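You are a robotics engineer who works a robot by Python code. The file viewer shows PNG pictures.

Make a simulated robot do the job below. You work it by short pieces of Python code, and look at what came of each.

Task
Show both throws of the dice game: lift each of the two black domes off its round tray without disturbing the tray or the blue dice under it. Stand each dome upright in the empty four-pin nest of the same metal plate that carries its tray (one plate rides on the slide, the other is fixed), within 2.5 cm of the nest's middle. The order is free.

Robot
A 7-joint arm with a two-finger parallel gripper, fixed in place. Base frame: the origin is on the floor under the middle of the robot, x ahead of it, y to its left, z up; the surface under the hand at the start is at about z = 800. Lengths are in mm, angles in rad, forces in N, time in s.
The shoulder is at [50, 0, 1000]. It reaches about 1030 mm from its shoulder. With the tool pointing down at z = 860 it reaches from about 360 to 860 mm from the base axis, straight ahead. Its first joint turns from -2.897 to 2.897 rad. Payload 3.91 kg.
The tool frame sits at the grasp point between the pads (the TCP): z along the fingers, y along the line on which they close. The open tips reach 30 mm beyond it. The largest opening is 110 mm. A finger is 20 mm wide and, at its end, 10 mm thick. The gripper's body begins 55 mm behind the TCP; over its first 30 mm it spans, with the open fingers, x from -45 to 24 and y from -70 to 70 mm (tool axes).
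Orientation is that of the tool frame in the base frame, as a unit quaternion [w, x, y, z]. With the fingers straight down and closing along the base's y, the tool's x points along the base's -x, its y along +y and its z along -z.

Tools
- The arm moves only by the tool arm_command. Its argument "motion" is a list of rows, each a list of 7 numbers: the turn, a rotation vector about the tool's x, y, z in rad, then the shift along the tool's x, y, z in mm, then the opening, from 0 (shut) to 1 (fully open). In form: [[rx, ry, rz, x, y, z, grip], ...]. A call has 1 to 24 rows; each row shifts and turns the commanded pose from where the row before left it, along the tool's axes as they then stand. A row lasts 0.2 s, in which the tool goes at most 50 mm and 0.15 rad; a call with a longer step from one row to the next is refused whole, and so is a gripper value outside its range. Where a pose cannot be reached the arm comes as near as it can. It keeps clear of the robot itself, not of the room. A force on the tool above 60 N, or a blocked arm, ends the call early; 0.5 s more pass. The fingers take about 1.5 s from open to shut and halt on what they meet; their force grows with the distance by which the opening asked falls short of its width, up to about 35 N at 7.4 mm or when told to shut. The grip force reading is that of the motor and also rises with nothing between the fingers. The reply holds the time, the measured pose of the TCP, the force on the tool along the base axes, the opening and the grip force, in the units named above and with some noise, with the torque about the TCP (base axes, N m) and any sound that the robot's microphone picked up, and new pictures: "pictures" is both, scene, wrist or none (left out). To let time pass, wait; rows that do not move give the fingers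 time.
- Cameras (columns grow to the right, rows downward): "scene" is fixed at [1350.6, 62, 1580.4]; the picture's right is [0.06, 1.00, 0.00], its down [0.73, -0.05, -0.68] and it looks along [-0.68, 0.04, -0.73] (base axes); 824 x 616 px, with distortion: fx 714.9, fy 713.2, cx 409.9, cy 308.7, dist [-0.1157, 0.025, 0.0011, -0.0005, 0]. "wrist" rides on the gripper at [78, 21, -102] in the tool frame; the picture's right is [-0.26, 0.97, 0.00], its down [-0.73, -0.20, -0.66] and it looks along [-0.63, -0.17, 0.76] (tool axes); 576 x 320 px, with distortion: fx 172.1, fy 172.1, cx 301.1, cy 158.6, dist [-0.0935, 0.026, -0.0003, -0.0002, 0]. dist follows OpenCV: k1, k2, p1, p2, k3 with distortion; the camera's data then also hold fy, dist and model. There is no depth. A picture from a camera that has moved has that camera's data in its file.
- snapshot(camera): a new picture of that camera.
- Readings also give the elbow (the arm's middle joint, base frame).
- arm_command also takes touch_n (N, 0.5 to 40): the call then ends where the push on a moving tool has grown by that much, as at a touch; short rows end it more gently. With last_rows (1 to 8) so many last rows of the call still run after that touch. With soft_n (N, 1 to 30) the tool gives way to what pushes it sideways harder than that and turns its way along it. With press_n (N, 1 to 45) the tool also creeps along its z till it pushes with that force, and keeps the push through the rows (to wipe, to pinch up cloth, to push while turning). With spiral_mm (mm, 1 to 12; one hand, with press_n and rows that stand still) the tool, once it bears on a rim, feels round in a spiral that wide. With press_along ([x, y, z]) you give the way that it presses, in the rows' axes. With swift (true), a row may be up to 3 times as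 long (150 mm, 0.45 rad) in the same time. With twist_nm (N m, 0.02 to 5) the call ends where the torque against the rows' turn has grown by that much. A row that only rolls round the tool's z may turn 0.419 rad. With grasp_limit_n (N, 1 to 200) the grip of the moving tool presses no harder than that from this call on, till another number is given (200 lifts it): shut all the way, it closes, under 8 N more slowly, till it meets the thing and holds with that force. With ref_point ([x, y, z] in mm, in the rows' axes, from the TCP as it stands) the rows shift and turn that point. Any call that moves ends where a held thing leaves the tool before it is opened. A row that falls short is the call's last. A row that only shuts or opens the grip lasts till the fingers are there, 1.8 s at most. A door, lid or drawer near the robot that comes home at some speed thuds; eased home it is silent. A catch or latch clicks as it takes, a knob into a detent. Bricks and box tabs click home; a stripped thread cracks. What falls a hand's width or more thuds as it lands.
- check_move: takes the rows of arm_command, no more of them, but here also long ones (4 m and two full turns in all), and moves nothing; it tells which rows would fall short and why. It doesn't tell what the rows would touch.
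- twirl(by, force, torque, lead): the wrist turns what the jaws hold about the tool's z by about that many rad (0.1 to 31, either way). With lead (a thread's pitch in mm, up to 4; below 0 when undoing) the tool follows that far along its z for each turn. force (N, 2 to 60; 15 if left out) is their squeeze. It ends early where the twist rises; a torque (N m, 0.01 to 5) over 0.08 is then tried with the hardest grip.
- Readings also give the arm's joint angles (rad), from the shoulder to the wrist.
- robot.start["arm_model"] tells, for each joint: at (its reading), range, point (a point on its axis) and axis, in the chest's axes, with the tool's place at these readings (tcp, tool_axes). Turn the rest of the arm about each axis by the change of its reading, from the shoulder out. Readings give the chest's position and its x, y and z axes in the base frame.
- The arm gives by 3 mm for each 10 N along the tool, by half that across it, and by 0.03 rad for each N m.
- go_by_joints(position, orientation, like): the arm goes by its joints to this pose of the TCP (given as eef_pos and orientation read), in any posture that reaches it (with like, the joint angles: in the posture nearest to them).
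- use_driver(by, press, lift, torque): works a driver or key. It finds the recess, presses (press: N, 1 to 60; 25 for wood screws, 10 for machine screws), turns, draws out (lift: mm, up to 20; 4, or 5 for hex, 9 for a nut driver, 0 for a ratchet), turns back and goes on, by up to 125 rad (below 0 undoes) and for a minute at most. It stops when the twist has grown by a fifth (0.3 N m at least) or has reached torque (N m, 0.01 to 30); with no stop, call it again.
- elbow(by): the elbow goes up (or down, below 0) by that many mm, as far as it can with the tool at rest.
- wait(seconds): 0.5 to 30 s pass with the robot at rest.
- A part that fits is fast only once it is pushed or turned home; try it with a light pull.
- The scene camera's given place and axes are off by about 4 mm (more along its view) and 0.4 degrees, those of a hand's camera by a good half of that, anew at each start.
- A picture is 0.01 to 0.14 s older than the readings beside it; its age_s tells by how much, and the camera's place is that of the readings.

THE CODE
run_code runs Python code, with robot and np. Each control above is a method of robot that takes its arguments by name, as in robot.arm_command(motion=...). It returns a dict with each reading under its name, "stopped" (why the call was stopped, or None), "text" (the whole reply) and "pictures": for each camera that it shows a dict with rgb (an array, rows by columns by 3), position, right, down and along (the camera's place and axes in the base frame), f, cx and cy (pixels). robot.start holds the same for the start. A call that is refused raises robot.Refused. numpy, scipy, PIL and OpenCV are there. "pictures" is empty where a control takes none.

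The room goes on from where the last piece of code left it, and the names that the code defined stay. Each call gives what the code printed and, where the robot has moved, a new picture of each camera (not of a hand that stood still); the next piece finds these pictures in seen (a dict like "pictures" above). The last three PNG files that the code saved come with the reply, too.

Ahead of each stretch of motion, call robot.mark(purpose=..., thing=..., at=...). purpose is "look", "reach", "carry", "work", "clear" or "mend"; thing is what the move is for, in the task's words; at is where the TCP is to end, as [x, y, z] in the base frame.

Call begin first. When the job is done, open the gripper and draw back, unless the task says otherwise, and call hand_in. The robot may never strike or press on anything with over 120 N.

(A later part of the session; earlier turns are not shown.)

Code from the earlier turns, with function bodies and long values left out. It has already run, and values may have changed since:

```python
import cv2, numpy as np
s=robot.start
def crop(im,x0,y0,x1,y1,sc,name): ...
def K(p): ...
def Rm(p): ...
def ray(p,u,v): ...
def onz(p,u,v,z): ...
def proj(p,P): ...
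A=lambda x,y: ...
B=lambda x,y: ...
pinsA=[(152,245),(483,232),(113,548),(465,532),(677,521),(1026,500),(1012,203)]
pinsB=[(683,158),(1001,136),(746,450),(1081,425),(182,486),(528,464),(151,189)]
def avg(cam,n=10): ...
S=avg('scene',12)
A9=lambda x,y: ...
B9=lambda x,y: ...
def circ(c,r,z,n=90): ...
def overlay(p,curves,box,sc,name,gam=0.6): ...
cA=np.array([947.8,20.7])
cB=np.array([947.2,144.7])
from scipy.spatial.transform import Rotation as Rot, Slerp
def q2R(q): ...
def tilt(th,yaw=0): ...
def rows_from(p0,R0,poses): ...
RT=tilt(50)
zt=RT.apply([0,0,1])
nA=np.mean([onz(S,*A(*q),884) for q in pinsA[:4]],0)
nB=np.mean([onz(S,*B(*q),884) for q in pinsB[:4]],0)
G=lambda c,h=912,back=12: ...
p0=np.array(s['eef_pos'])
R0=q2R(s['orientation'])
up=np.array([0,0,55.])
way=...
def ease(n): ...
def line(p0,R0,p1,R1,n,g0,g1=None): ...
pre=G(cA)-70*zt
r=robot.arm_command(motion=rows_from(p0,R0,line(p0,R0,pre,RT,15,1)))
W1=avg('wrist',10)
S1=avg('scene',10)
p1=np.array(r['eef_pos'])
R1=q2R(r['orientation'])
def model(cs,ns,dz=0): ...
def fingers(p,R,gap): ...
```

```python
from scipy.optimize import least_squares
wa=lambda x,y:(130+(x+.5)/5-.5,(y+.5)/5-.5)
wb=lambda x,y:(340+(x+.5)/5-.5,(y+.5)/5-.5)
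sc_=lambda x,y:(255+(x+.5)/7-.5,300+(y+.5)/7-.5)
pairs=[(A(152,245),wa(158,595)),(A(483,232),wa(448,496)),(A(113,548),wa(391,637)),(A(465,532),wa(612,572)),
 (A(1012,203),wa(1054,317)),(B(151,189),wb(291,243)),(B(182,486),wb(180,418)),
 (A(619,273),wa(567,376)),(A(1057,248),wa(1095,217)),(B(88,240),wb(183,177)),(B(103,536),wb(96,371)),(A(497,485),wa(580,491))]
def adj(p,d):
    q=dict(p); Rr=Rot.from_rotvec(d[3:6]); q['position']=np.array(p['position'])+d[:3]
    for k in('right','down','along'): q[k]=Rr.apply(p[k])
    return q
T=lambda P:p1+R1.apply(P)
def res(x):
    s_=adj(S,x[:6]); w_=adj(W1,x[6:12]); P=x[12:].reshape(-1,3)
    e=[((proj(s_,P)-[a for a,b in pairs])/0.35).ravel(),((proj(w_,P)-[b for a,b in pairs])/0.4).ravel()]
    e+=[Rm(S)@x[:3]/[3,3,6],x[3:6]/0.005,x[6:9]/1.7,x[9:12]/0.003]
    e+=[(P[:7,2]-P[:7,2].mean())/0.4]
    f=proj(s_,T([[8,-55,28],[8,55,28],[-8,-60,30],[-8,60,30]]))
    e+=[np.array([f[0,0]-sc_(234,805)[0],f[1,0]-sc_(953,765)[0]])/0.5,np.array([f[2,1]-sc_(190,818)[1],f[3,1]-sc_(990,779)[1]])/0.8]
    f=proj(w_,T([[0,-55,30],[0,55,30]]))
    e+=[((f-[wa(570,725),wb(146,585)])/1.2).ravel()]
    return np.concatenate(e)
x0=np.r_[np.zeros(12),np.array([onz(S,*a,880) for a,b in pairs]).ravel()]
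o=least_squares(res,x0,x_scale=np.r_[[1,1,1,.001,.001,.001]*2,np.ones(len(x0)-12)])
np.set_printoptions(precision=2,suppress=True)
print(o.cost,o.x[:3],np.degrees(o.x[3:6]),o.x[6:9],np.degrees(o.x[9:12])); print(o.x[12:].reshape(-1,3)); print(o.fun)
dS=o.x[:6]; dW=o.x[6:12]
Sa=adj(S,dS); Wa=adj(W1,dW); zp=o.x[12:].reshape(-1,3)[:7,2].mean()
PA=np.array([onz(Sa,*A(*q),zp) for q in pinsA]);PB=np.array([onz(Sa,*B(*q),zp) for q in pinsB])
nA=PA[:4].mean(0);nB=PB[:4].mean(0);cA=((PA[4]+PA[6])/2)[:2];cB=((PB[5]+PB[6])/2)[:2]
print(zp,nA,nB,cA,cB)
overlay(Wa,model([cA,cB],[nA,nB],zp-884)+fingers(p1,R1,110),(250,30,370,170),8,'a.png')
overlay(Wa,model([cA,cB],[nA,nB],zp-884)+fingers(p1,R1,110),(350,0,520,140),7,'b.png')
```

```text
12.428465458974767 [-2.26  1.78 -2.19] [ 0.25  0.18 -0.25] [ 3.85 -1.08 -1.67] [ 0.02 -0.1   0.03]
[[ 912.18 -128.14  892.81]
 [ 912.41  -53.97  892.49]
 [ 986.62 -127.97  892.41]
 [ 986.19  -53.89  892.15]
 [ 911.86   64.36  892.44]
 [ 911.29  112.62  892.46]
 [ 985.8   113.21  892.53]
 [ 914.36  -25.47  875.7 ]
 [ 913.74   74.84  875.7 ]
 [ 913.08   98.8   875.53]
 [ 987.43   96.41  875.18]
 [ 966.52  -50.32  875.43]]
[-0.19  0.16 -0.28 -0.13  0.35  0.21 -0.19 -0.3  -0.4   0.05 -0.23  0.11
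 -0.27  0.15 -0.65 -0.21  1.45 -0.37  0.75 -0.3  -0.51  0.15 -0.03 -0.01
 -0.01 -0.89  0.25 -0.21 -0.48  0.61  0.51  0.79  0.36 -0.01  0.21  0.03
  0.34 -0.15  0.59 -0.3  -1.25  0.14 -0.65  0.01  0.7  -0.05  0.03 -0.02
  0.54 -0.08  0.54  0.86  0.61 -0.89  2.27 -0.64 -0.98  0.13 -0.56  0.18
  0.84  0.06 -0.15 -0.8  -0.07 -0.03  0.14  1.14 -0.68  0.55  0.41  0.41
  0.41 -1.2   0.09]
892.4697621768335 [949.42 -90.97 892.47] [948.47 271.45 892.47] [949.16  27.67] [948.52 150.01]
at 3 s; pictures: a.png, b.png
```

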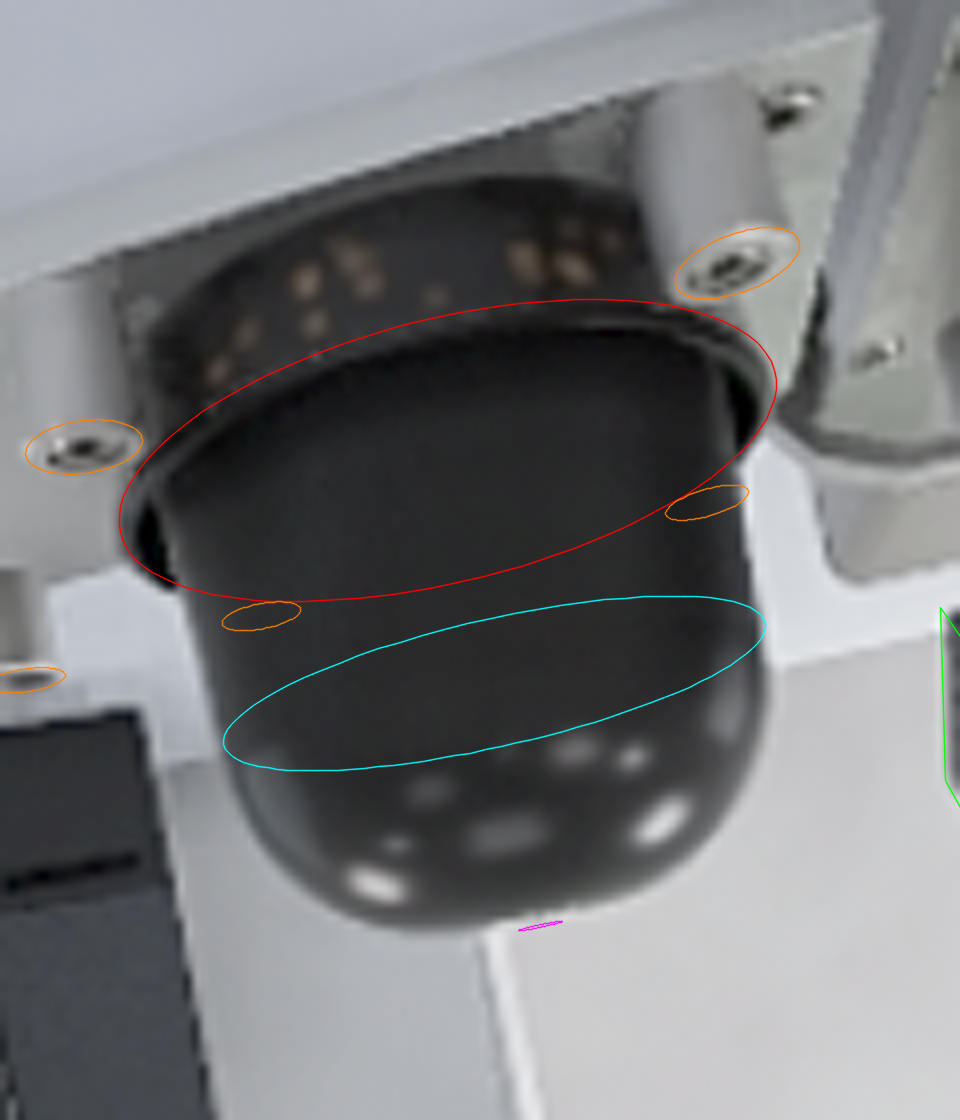

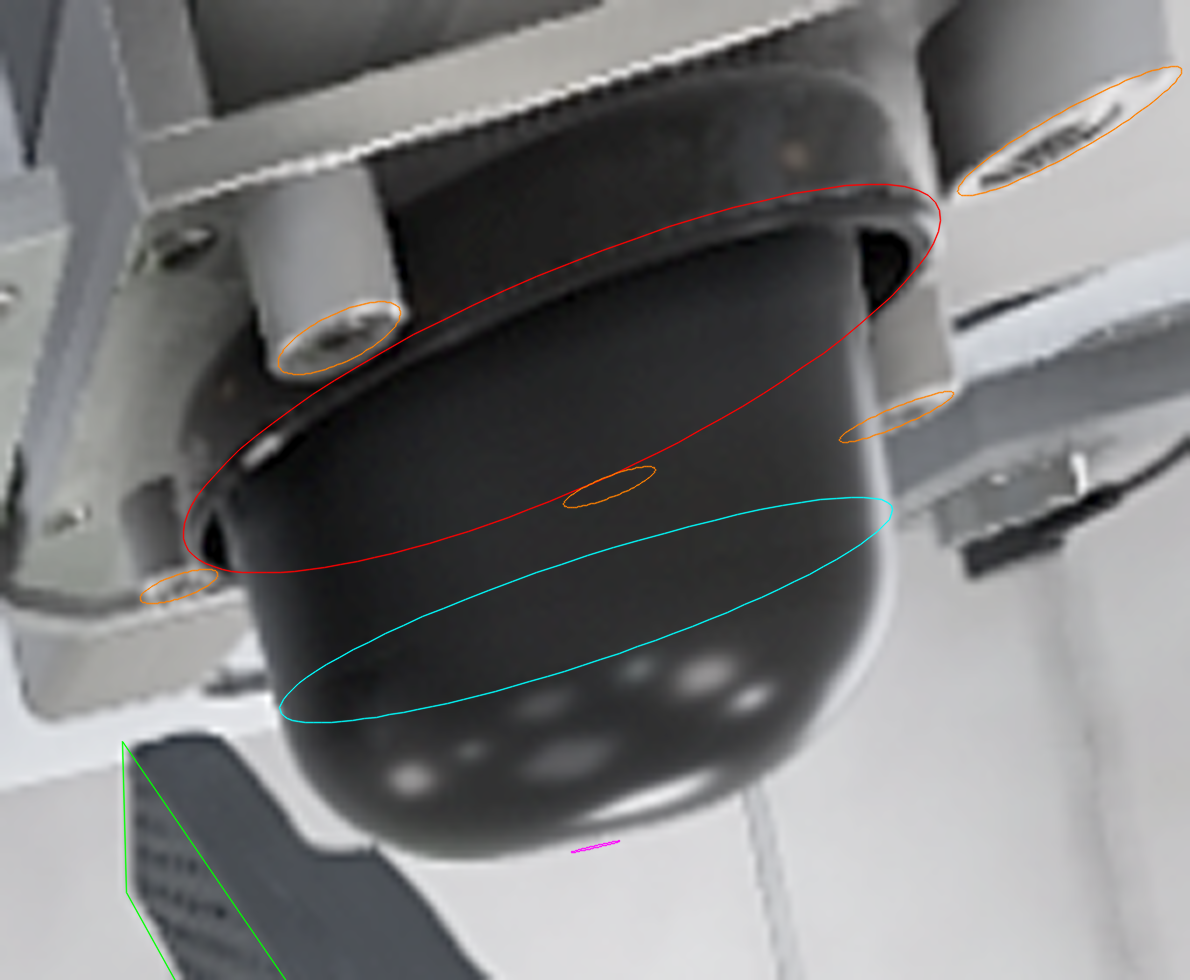

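```python
def pose(r): return np.array(r['eef_pos']),q2R(r['orientation'])
gA=G(cA,921)
robot.mark(purpose='reach',thing='black dome on the fixed plate',at=gA.tolist())
p,_=pose(r)
r=robot.arm_command(motion=rows_from(p,RT,line(p,RT,gA,RT,7,1,96/110)))
print(gA,r['text'])
W2=avg('wrist',8); S2=avg('scene',8); p,Rr=pose(r)
overlay(adj(W2,dW),model([cA,cB],[nA,nB],zp-884)+fingers(p,Rr,r['finger_gap']),(180,0,440,230),4,'a.png')
overlay(adj(S2,dS),model([cA],[],zp-884)+fingers(p,Rr,r['finger_gap']),(265,380,435,530),7,'b.png')
```

```text
[939.97  27.67 928.71] time: 5.3
eef_pos: [941.7, 27.1, 927.6]
orientation: [0.42, 0.0, 0.908, 0.001]
wrist_force: [-0.3, -0.5, -1.2]
moment: [0.01, 0.04, -0.01]
finger_gap: 97.0
finger_force: 0.1
joint angles: [-0.07, 0.946, -0.059, 1.115, 0.017, 0.213, 0.044]
elbow: [415.7, 24.6, 1212.5]
joints allow a turn about the tool's z of: [3.84, -3.84]
chest position: [-1.4, -0.5, 1000.2]
chest axes: [[1.0, -0.0002, -0.0001], [0.0002, 1.0, 0.0], [0.0001, 0.0, 1.0]]
at 5 s; pictures: scene, wrist, a.png, b.png
```

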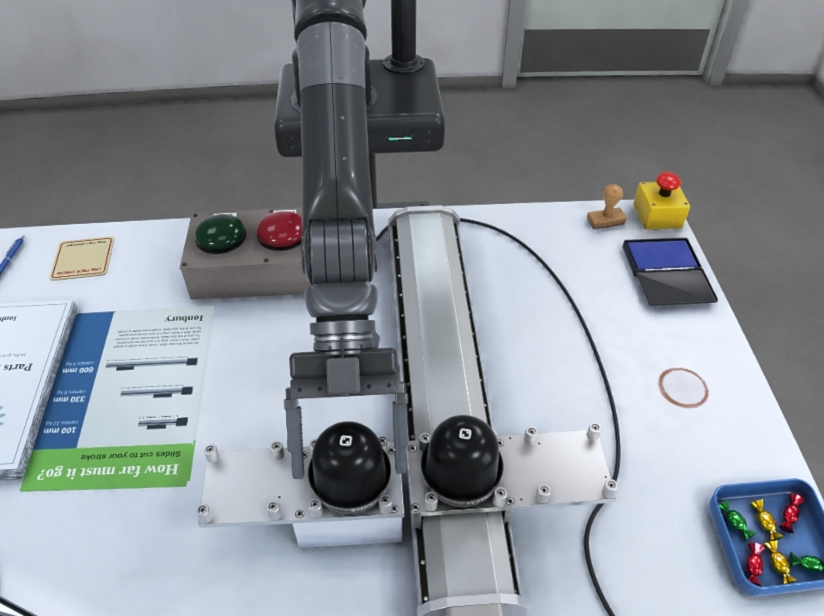

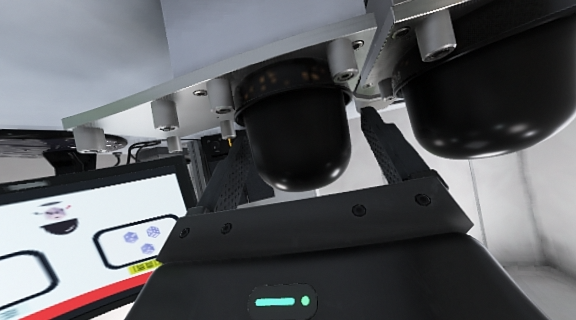

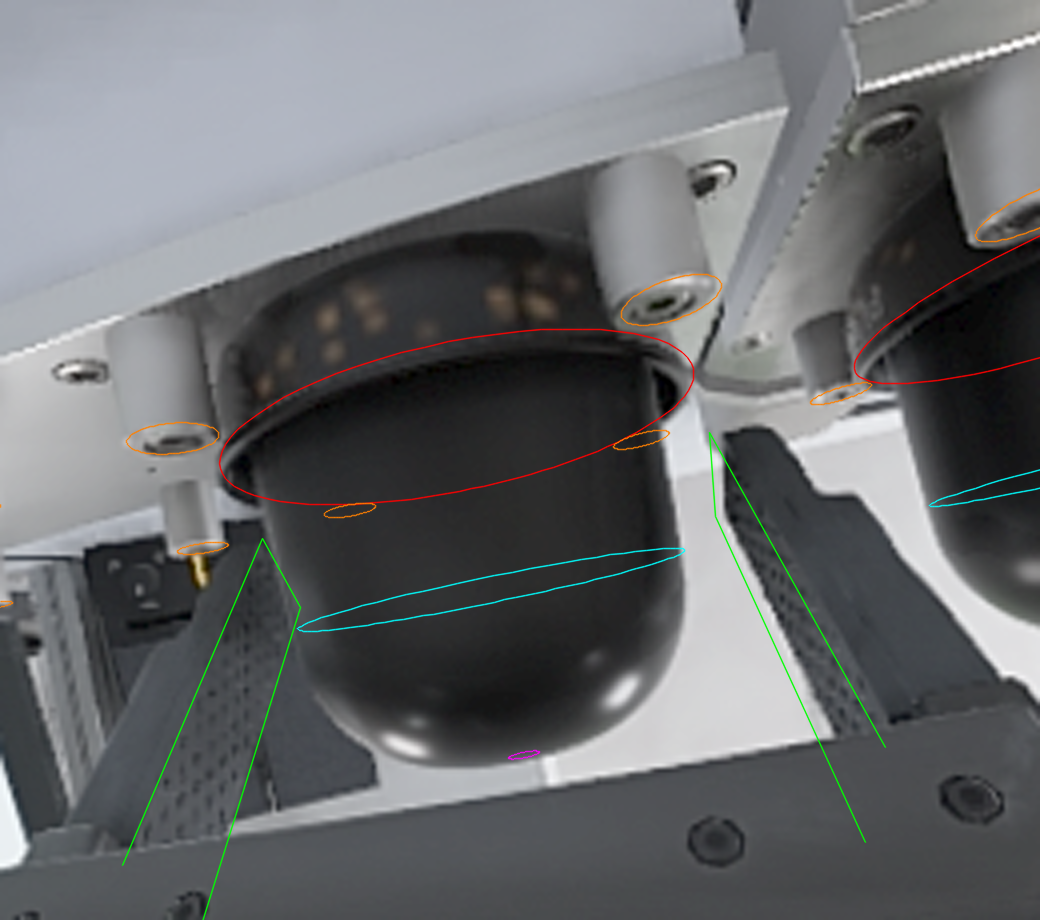

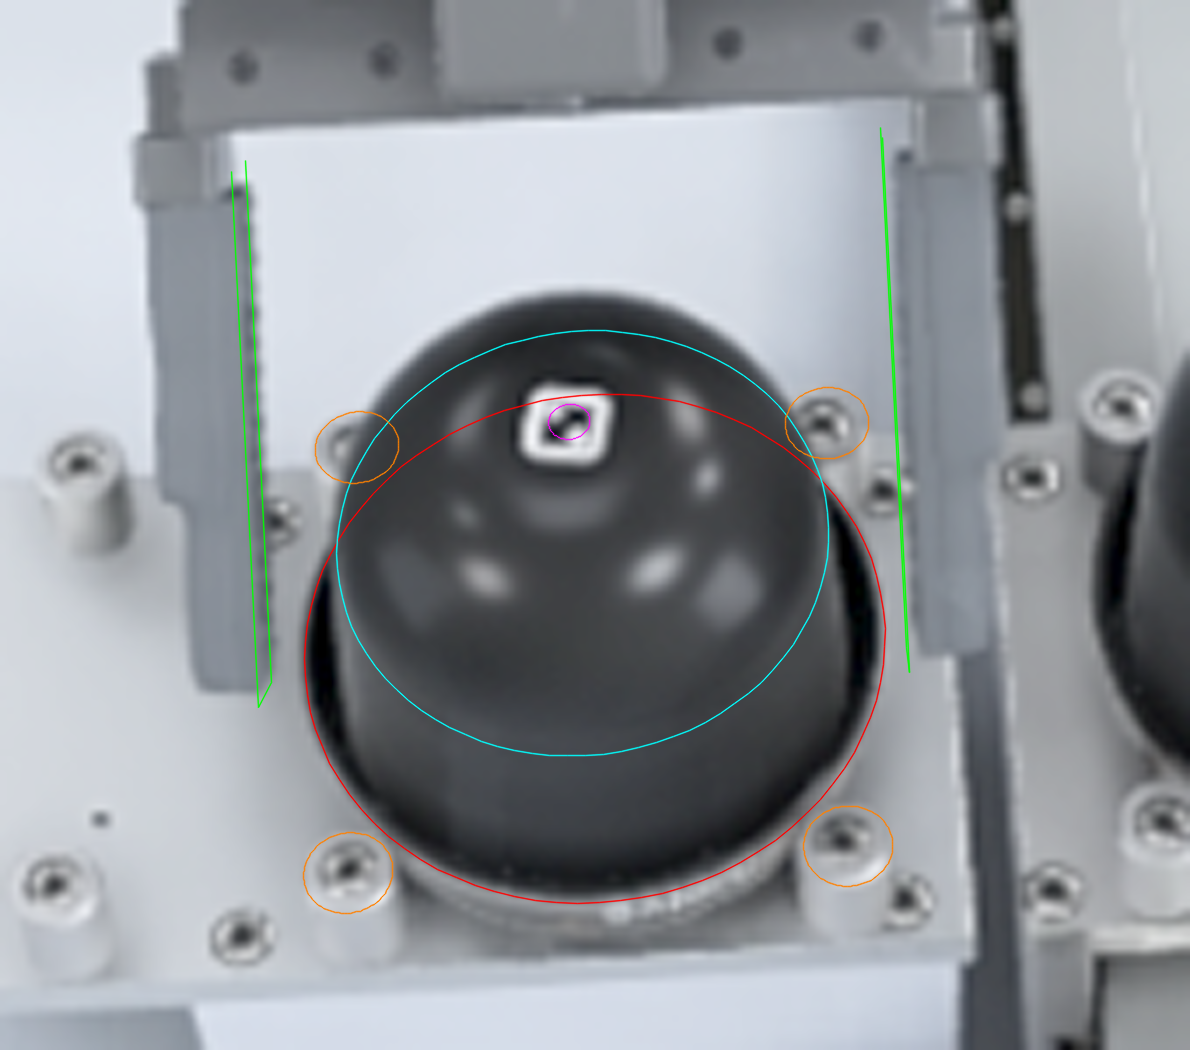

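```python
r=robot.arm_command(motion=[[0,0,0,0,0,0,0]],grasp_limit_n=16)
print(r['text'])
crop(r['pictures']['scene']['rgb'],265,380,435,530,6,'a.png') if 'scene' in r['pictures'] else None
```

```text
time: 7.2
eef_pos: [941.5, 27.3, 928.1]
orientation: [0.42, 0.001, 0.908, 0.001]
wrist_force: [-0.4, -0.2, 1.2]
mean force: [0.15, 0.1, 0.01]
moment: [0.05, 0.03, 0.02]
finger_gap: 74.1
finger_force: 13.9
joint angles: [-0.068, 0.944, -0.058, 1.115, 0.017, 0.215, 0.044]
elbow: [415.7, 24.6, 1212.5]
joints allow a turn about the tool's z of: [3.84, -3.84]
chest position: [-1.4, -0.5, 1000.2]
chest axes: [[1.0, -0.0002, -0.0001], [0.0002, 1.0, 0.0], [0.0001, 0.0, 1.0]]
at 7 s; pictures: scene, wrist
```

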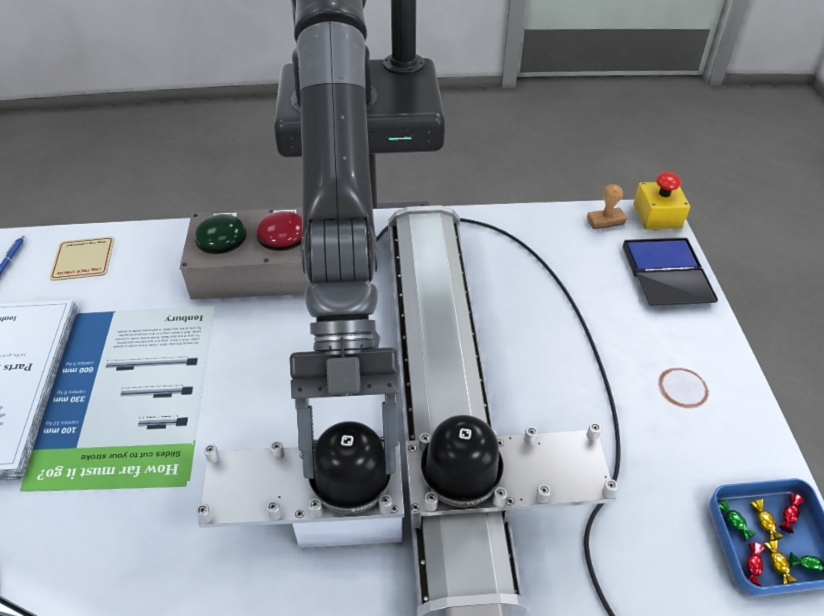

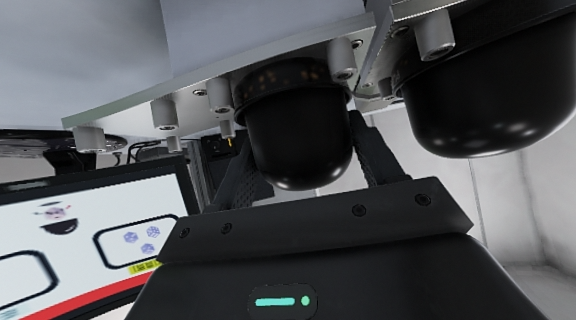

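```python
W3=avg('wrist',8); S3=avg('scene',8)
pgA,_=pose(r)
top=pgA+[0,0,55]
robot.mark(purpose='carry',thing='black dome on the fixed plate',at=[pgA[0],float(nA[1])-1.5,pgA[2]-4])
r=robot.arm_command(motion=rows_from(pgA,RT,line(pgA,RT,top,RT,12,0)))
print(top,r['text'])
W4=avg('wrist',8); S4=avg('scene',8); p,Rr=pose(r)
overlay(adj(W4,dW),model([cA],[nA],zp-884)[:1],(180,0,440,230),4,'a.png')
overlay(adj(S4,dS),model([cA],[],zp-884)[:1],(265,360,435,530),6,'b.png')
```

```text
[941.5  27.3 983.1] time: 9.9
eef_pos: [941.8, 26.3, 983.7]
orientation: [0.42, 0.001, 0.908, 0.0]
wrist_force: [0.7, -0.3, -0.7]
moment: [-0.05, -0.02, -0.01]
finger_gap: 74.1
finger_force: 13.9
joint angles: [-0.066, 0.888, -0.058, 1.079, 0.016, 0.309, 0.04]
elbow: [399.3, 19.0, 1236.5]
joints allow a turn about the tool's z of: [3.665, -3.665]
chest position: [-1.4, -0.5, 1000.2]
chest axes: [[1.0, -0.0002, -0.0001], [0.0002, 1.0, 0.0], [0.0001, 0.0, 1.0]]
at 10 s; pictures: scene, wrist, a.png, b.png
```

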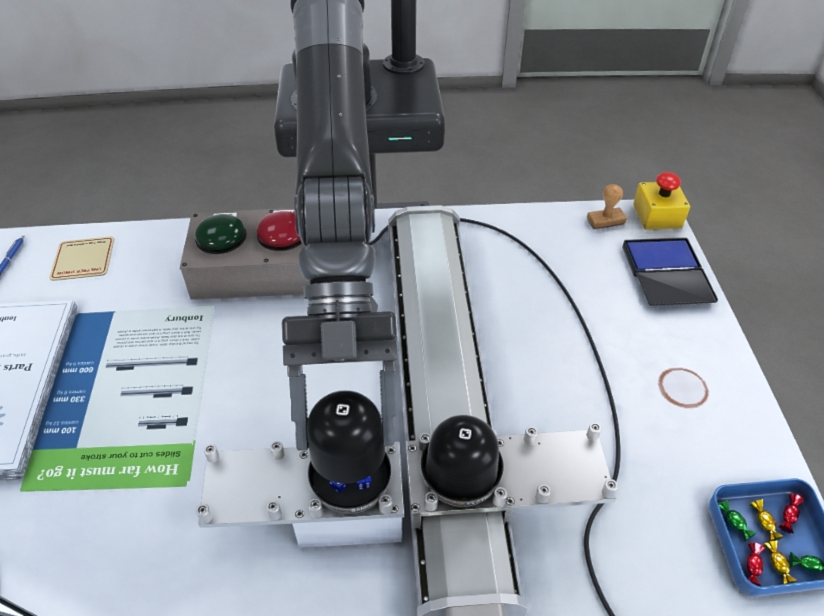

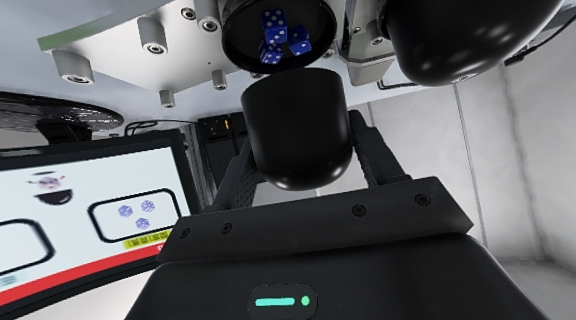

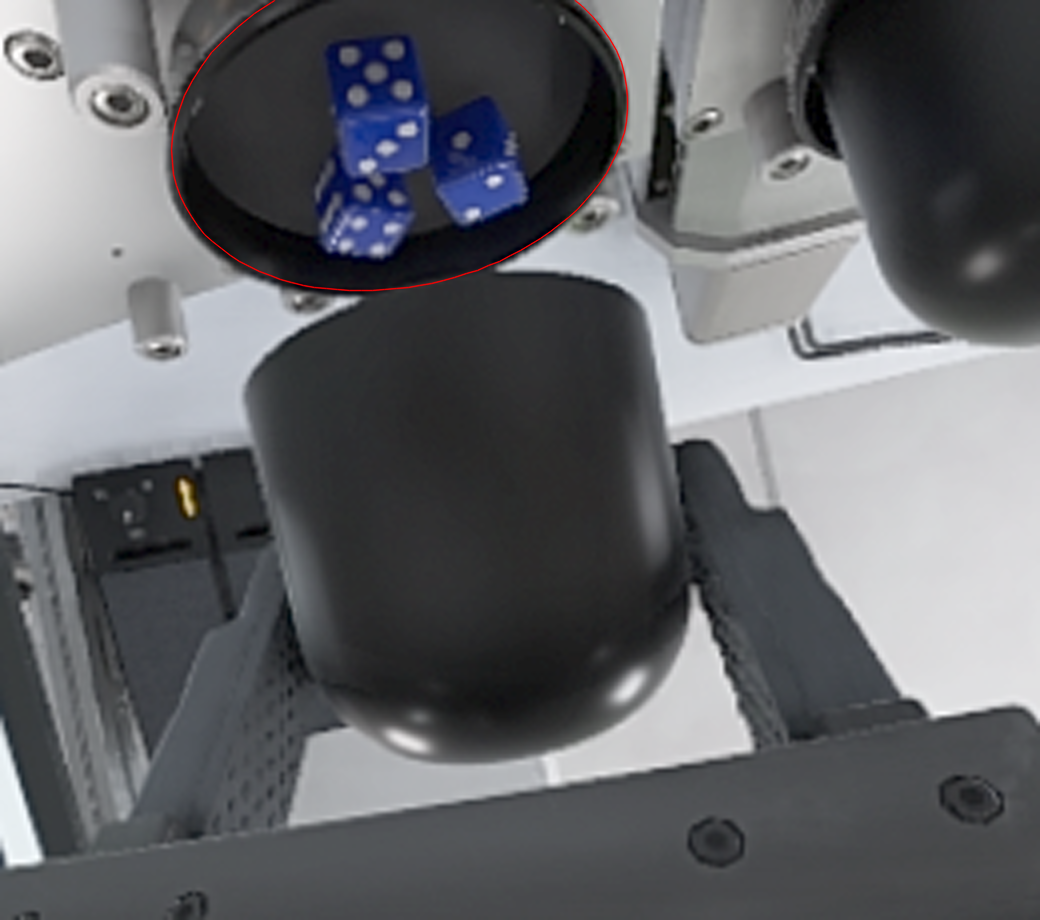

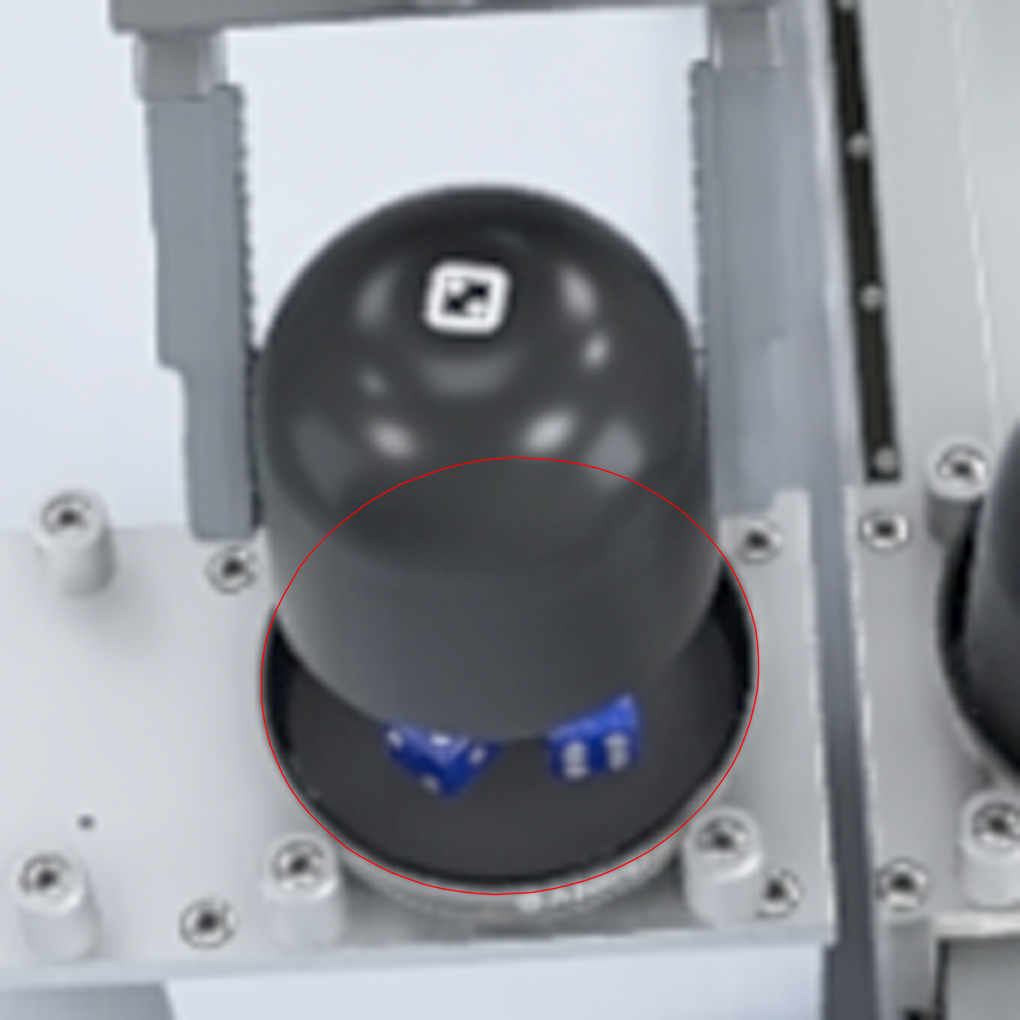

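```python
w4=lambda x,y:(180+(x+.5)/4-.5,(y+.5)/4-.5)
s6=lambda x,y:(265+(x+.5)/6-.5,360+(y+.5)/6-.5)
wp=[w4(*q) for q in [(250,378),(275,348),(330,315),(520,271),(560,273),(610,283),(632,296)]]
sp=[s6(*q) for q in [(390,722),(440,737),(495,741),(560,729),(625,697),(300,645)]]
Wa4=adj(W4,dW);Sa4=adj(S4,dS)
def rs(x):
    return [np.linalg.norm(onz(Wa4,*q,x[2])[:2]-x[:2])-x[3] for q in wp]+[np.linalg.norm(onz(Sa4,*q,x[2])[:2]-x[:2])-x[3] for q in sp]
o=least_squares(rs,[949,27,935,40]);print(o.x,o.fun,'rel',o.x[:3]-p)
rel=o.x[:3]-p
print('top mark',[onz(Sa4,*s6(467,298),z) for z in (1007,1009,1011)])
```

```text
[949.64  27.77 937.44  39.03] [ 0.37  0.26 -0.15 -0.14 -0.19  0.13 -0.01  0.02  0.18  0.3   0.12 -0.2
 -0.7 ] rel [  7.84   1.47 -46.26]
top mark [array([ 947.33,   27.65, 1007.  ]), array([ 948.73,   27.77, 1009.  ]), array([ 950.14,   27.9 , 1011.  ])]
at 10 s; pictures: none, as the robot has not moved
```

```python
def sm(t): t=np.clip(t,0,1); return 0.5-0.5*np.cos(np.pi*t)
def carry(p,tgt,n=15,ny=9,z0=6):
    out=[]
    for i in range(1,n+1):
        e=sm(i/ny); f=sm((i-z0)/(n-z0))
        out.append((np.array([p[0]+(tgt[0]-p[0])*e,p[1]+(tgt[1]-p[1])*e,p[2]+(tgt[2]-p[2])*f]),RT,0))
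    return out
place=np.array([nA[0],nA[1],875.7])-rel
r=robot.arm_command(motion=rows_from(p,RT,carry(p,place+[0,0,5])),pictures='none')
print(place,r['text'])
p,_=pose(r)
if r['stopped'] is None and np.linalg.norm(r['wrist_force'])<4 and np.linalg.norm(p[:2]-place[:2])<4:
    r=robot.arm_command(motion=rows_from(p,RT,[(p-[0,0,1.0*i],RT,0) for i in range(1,10)]),touch_n=2.5)
    print(r['stopped'],r['text'])
```

```text
[941.58 -92.45 921.96] time: 13.4
eef_pos: [940.6, -89.7, 926.7]
orientation: [0.42, 0.001, 0.908, 0.0]
wrist_force: [0.1, 0.4, -0.6]
moment: [0.02, -0.01, 0.0]
finger_gap: 74.1
finger_force: 13.2
joint angles: [0.195, 0.963, 0.147, 1.091, 0.03, 0.232, -0.19]
elbow: [412.7, -65.5, 1210.7]
joints allow a turn about the tool's z of: [4.014, -3.665]
chest position: [-1.4, -0.5, 1000.2]
chest axes: [[1.0, -0.0002, -0.0001], [0.0002, 1.0, 0.0], [0.0001, 0.0, 1.0]]
stopped in row 7: the force on the tool changed by as much as was asked; the commanded pose now lies on the row's line, as far along as the tool got time: 15.3
eef_pos: [940.9, -90.4, 921.9]
orientation: [0.421, 0.001, 0.907, 0.0]
wrist_force: [0.3, 0.5, 1.3]
moment: [0.02, -0.04, 0.03]
finger_gap: 74.1
finger_force: 13.7
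joint angles: [0.201, 0.969, 0.15, 1.094, 0.028, 0.223, -0.194]
elbow: [411.8, -66.3, 1204.6]
joints allow a turn about the tool's z of: [4.014, -3.665]
chest position: [-1.4, -0.5, 1000.2]
chest axes: [[1.0, -0.0002, -0.0001], [0.0002, 1.0, 0.0], [0.0001, 0.0, 1.0]]
stopped in row 7: the force on the tool changed by as much as was asked; the commanded pose now lies on the row's line, as far along as the tool got
at 15 s; pictures: scene, wrist
```

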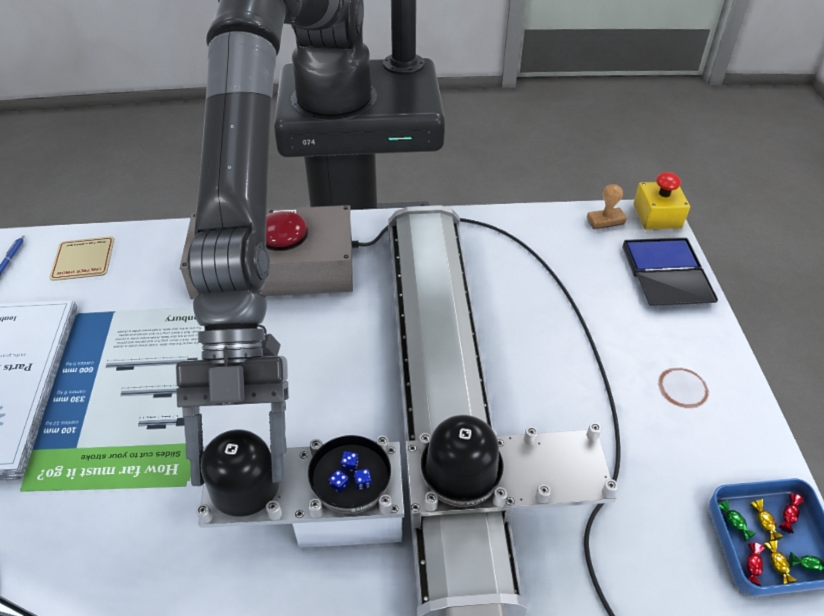

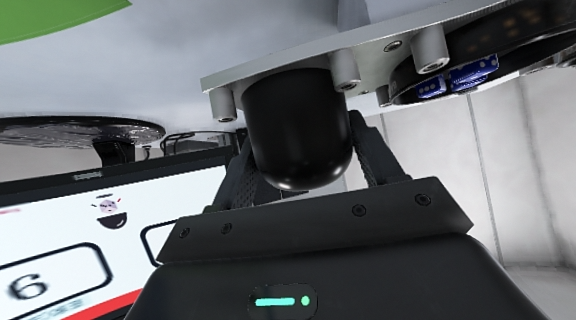

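```python
go=97/110
p,_=pose(r)
robot.mark(purpose='clear',thing='black dome on the fixed plate',at=(p-85*zt).tolist())
r=robot.arm_command(motion=[[0,0,0,0,0,0,go]],pictures='none'); print(r['text'])
assert r['finger_gap']>90
p,_=pose(r)
gB=G(cB,921)+[1,-1.3,-0.5]
a=p.copy(); poses=[]; n=17
for i in range(1,n+1):
    back=88*sm(i/7)-18*sm((i-13)/4); e=sm((i-5)/11)
    poses.append((a+(gB-a)*e-back*zt,RT,go))
robot.mark(purpose='reach',thing="black dome on the slide's plate",at=gB.tolist())
r=robot.arm_command(motion=rows_from(p,RT,poses)); print(poses[-1][0],r['text'])
W5=avg('wrist',8); S5=avg('scene',8); p,Rr=pose(r)
overlay(adj(W5,dW),model([cB],[nB],zp-884)+fingers(p,Rr,r['finger_gap']),(200,0,400,190),6,'a.png')
overlay(adj(S5,dS),model([cB],[],zp-884)+fingers(p,Rr,r['finger_gap']),(380,310,550,530),5,'b.png')
```

```text
time: 16.3
eef_pos: [941.0, -90.3, 921.8]
orientation: [0.421, 0.001, 0.907, 0.0]
wrist_force: [-0.3, -0.4, 0.4]
mean force: [0.03, 0.09, 0.55]
moment: [-0.02, -0.01, 0.02]
finger_gap: 97.3
finger_force: 0.1
joint angles: [0.199, 0.969, 0.15, 1.094, 0.028, 0.223, -0.194]
elbow: [411.8, -66.3, 1204.6]
joints allow a turn about the tool's z of: [4.014, -3.665]
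chest position: [-1.4, -0.5, 1000.2]
chest axes: [[1.0, -0.0002, -0.0001], [0.0002, 1.0, 0.0], [0.0001, 0.0, 1.0]]
[886.7  148.71 973.21] time: 20.2
eef_pos: [886.4, 146.9, 973.6]
orientation: [0.421, 0.001, 0.907, 0.0]
wrist_force: [0.0, 0.9, -0.1]
moment: [-0.01, -0.01, 0.02]
finger_gap: 97.3
finger_force: 0.0
joint angles: [-0.403, 0.815, -0.325, 1.288, 0.089, 0.216, 0.208]
elbow: [360.1, 117.3, 1263.1]
joints allow a turn about the tool's z of: [3.665, -4.189]
chest position: [-1.4, -0.5, 1000.2]
chest axes: [[1.0, -0.0002, -0.0001], [0.0002, 1.0, 0.0], [0.0001, 0.0, 1.0]]
at 20 s; pictures: scene, wrist, a.png, b.png
```

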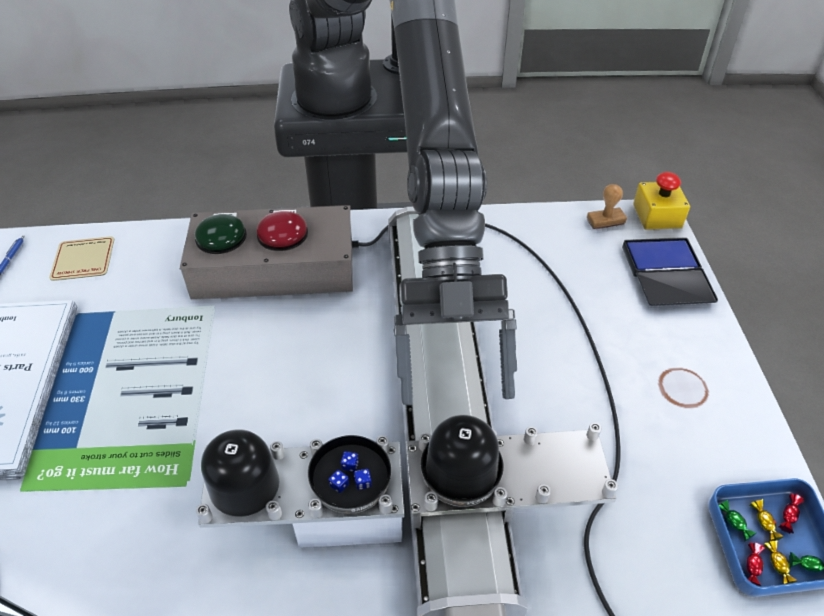

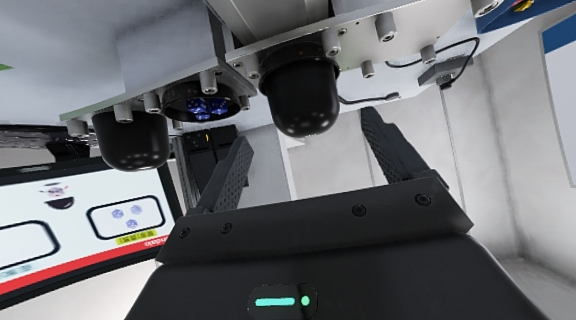

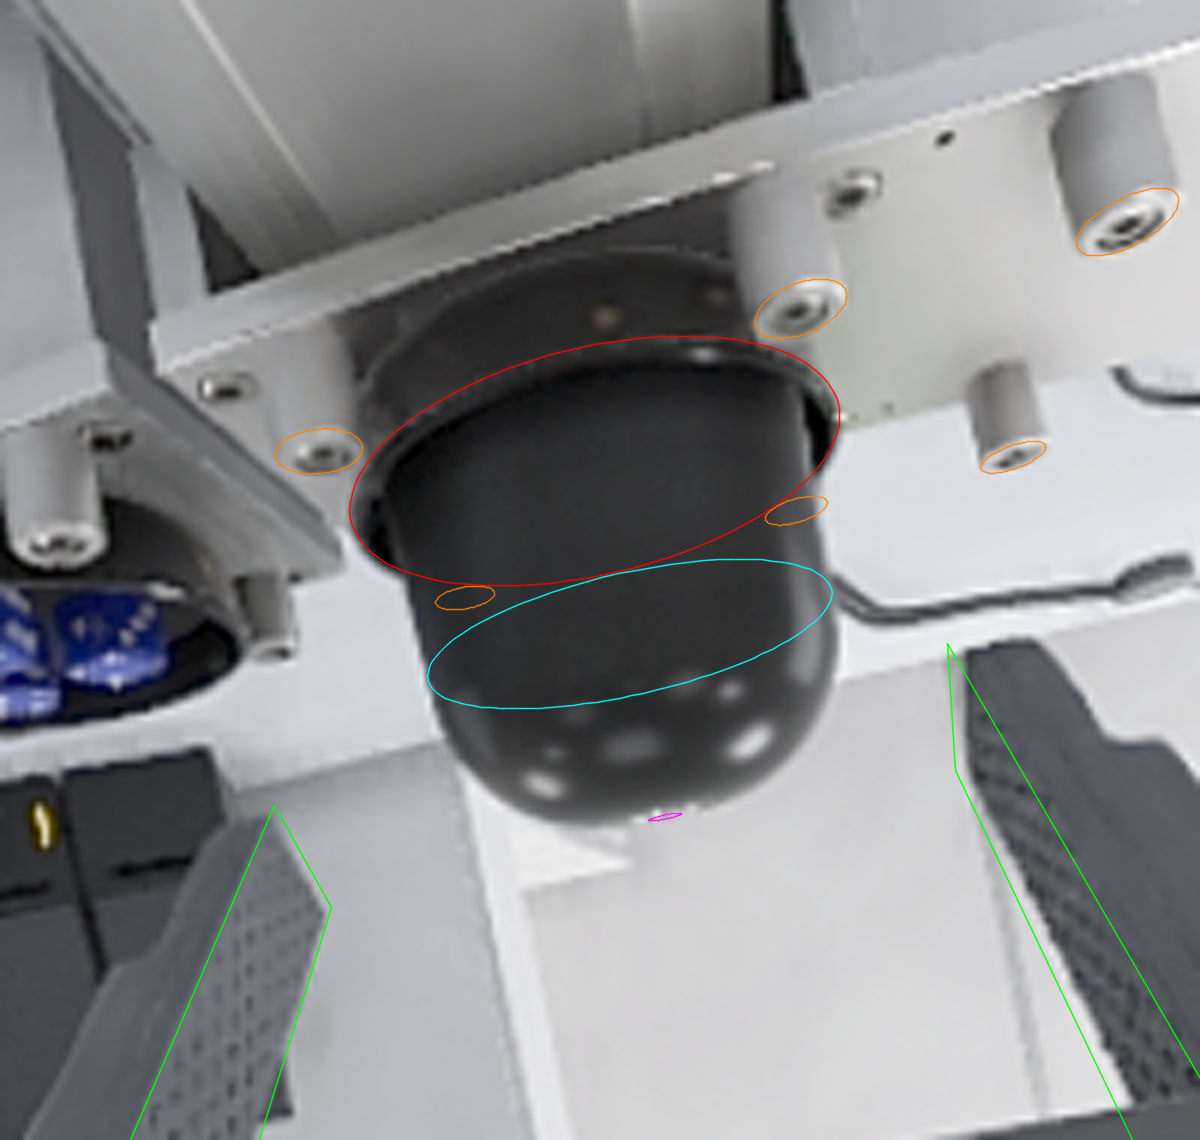

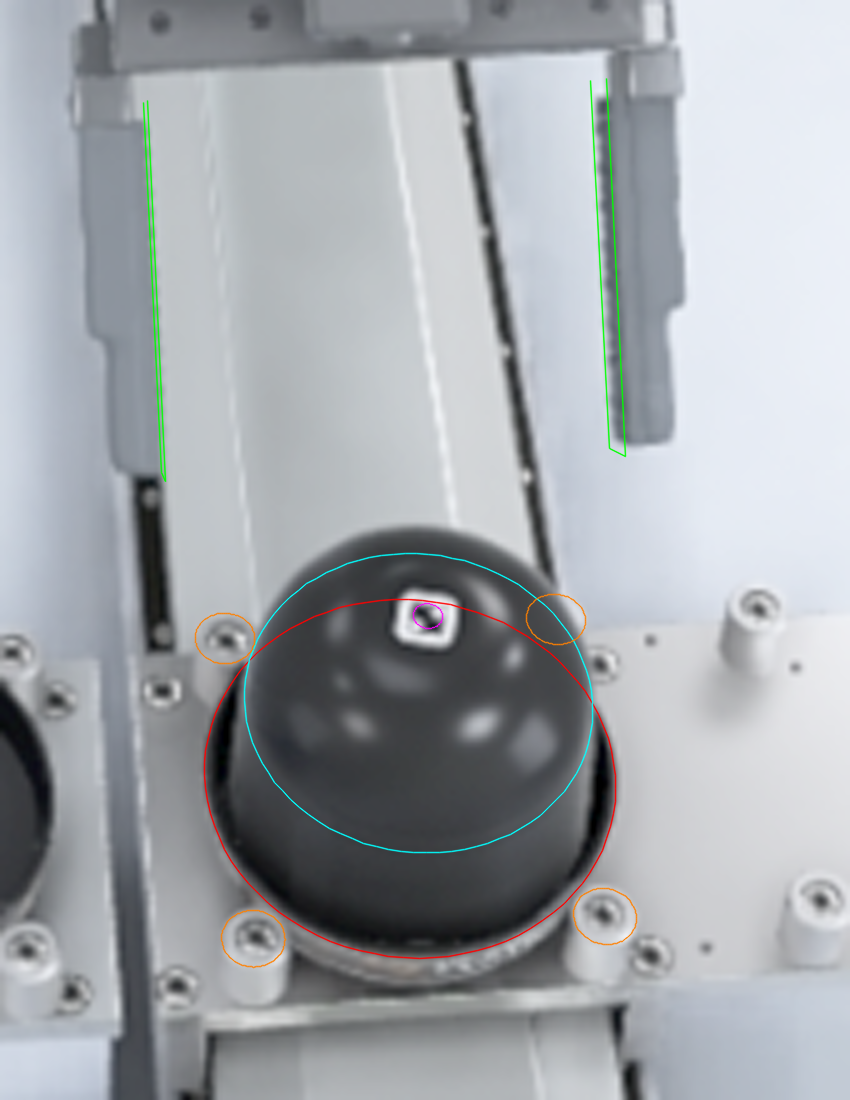

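```python
p,_=pose(r)
r=robot.arm_command(motion=rows_from(p,RT,line(p,RT,p+[53.7,0.3,-44.8],RT,7,go)))
print(r['text'])
W6=avg('wrist',8); S6=avg('scene',8); p,Rr=pose(r)
overlay(adj(W6,dW),model([cB],[nB],zp-884)+fingers(p,Rr,r['finger_gap']),(180,0,440,230),4,'a.png')
overlay(adj(S6,dS),model([cB],[],zp-884)+fingers(p,Rr,r['finger_gap']),(380,370,550,520),7,'b.png')
ga=lambda q:(255*(q['rgbf'].mean(2)/255)**.5)
crop(np.dstack([ga(W3),ga(W6),ga(W6)]).astype(np.uint8),220,40,400,210,6,'c.png')
```

```text
time: 21.9
eef_pos: [941.1, 147.7, 929.2]
orientation: [0.421, 0.001, 0.907, 0.001]
wrist_force: [-0.7, -0.6, 0.0]
moment: [0.0, -0.02, 0.01]
finger_gap: 97.3
finger_force: 0.0
joint angles: [-0.344, 0.998, -0.297, 1.042, 0.101, 0.272, 0.209]
elbow: [406.1, 113.6, 1196.1]
joints allow a turn about the tool's z of: [3.491, -4.014]
chest position: [-1.4, -0.5, 1000.2]
chest axes: [[1.0, -0.0002, -0.0001], [0.0002, 1.0, -0.0001], [0.0001, 0.0001, 1.0]]
at 22 s; pictures: scene, wrist, a.png, b.png, c.png
```

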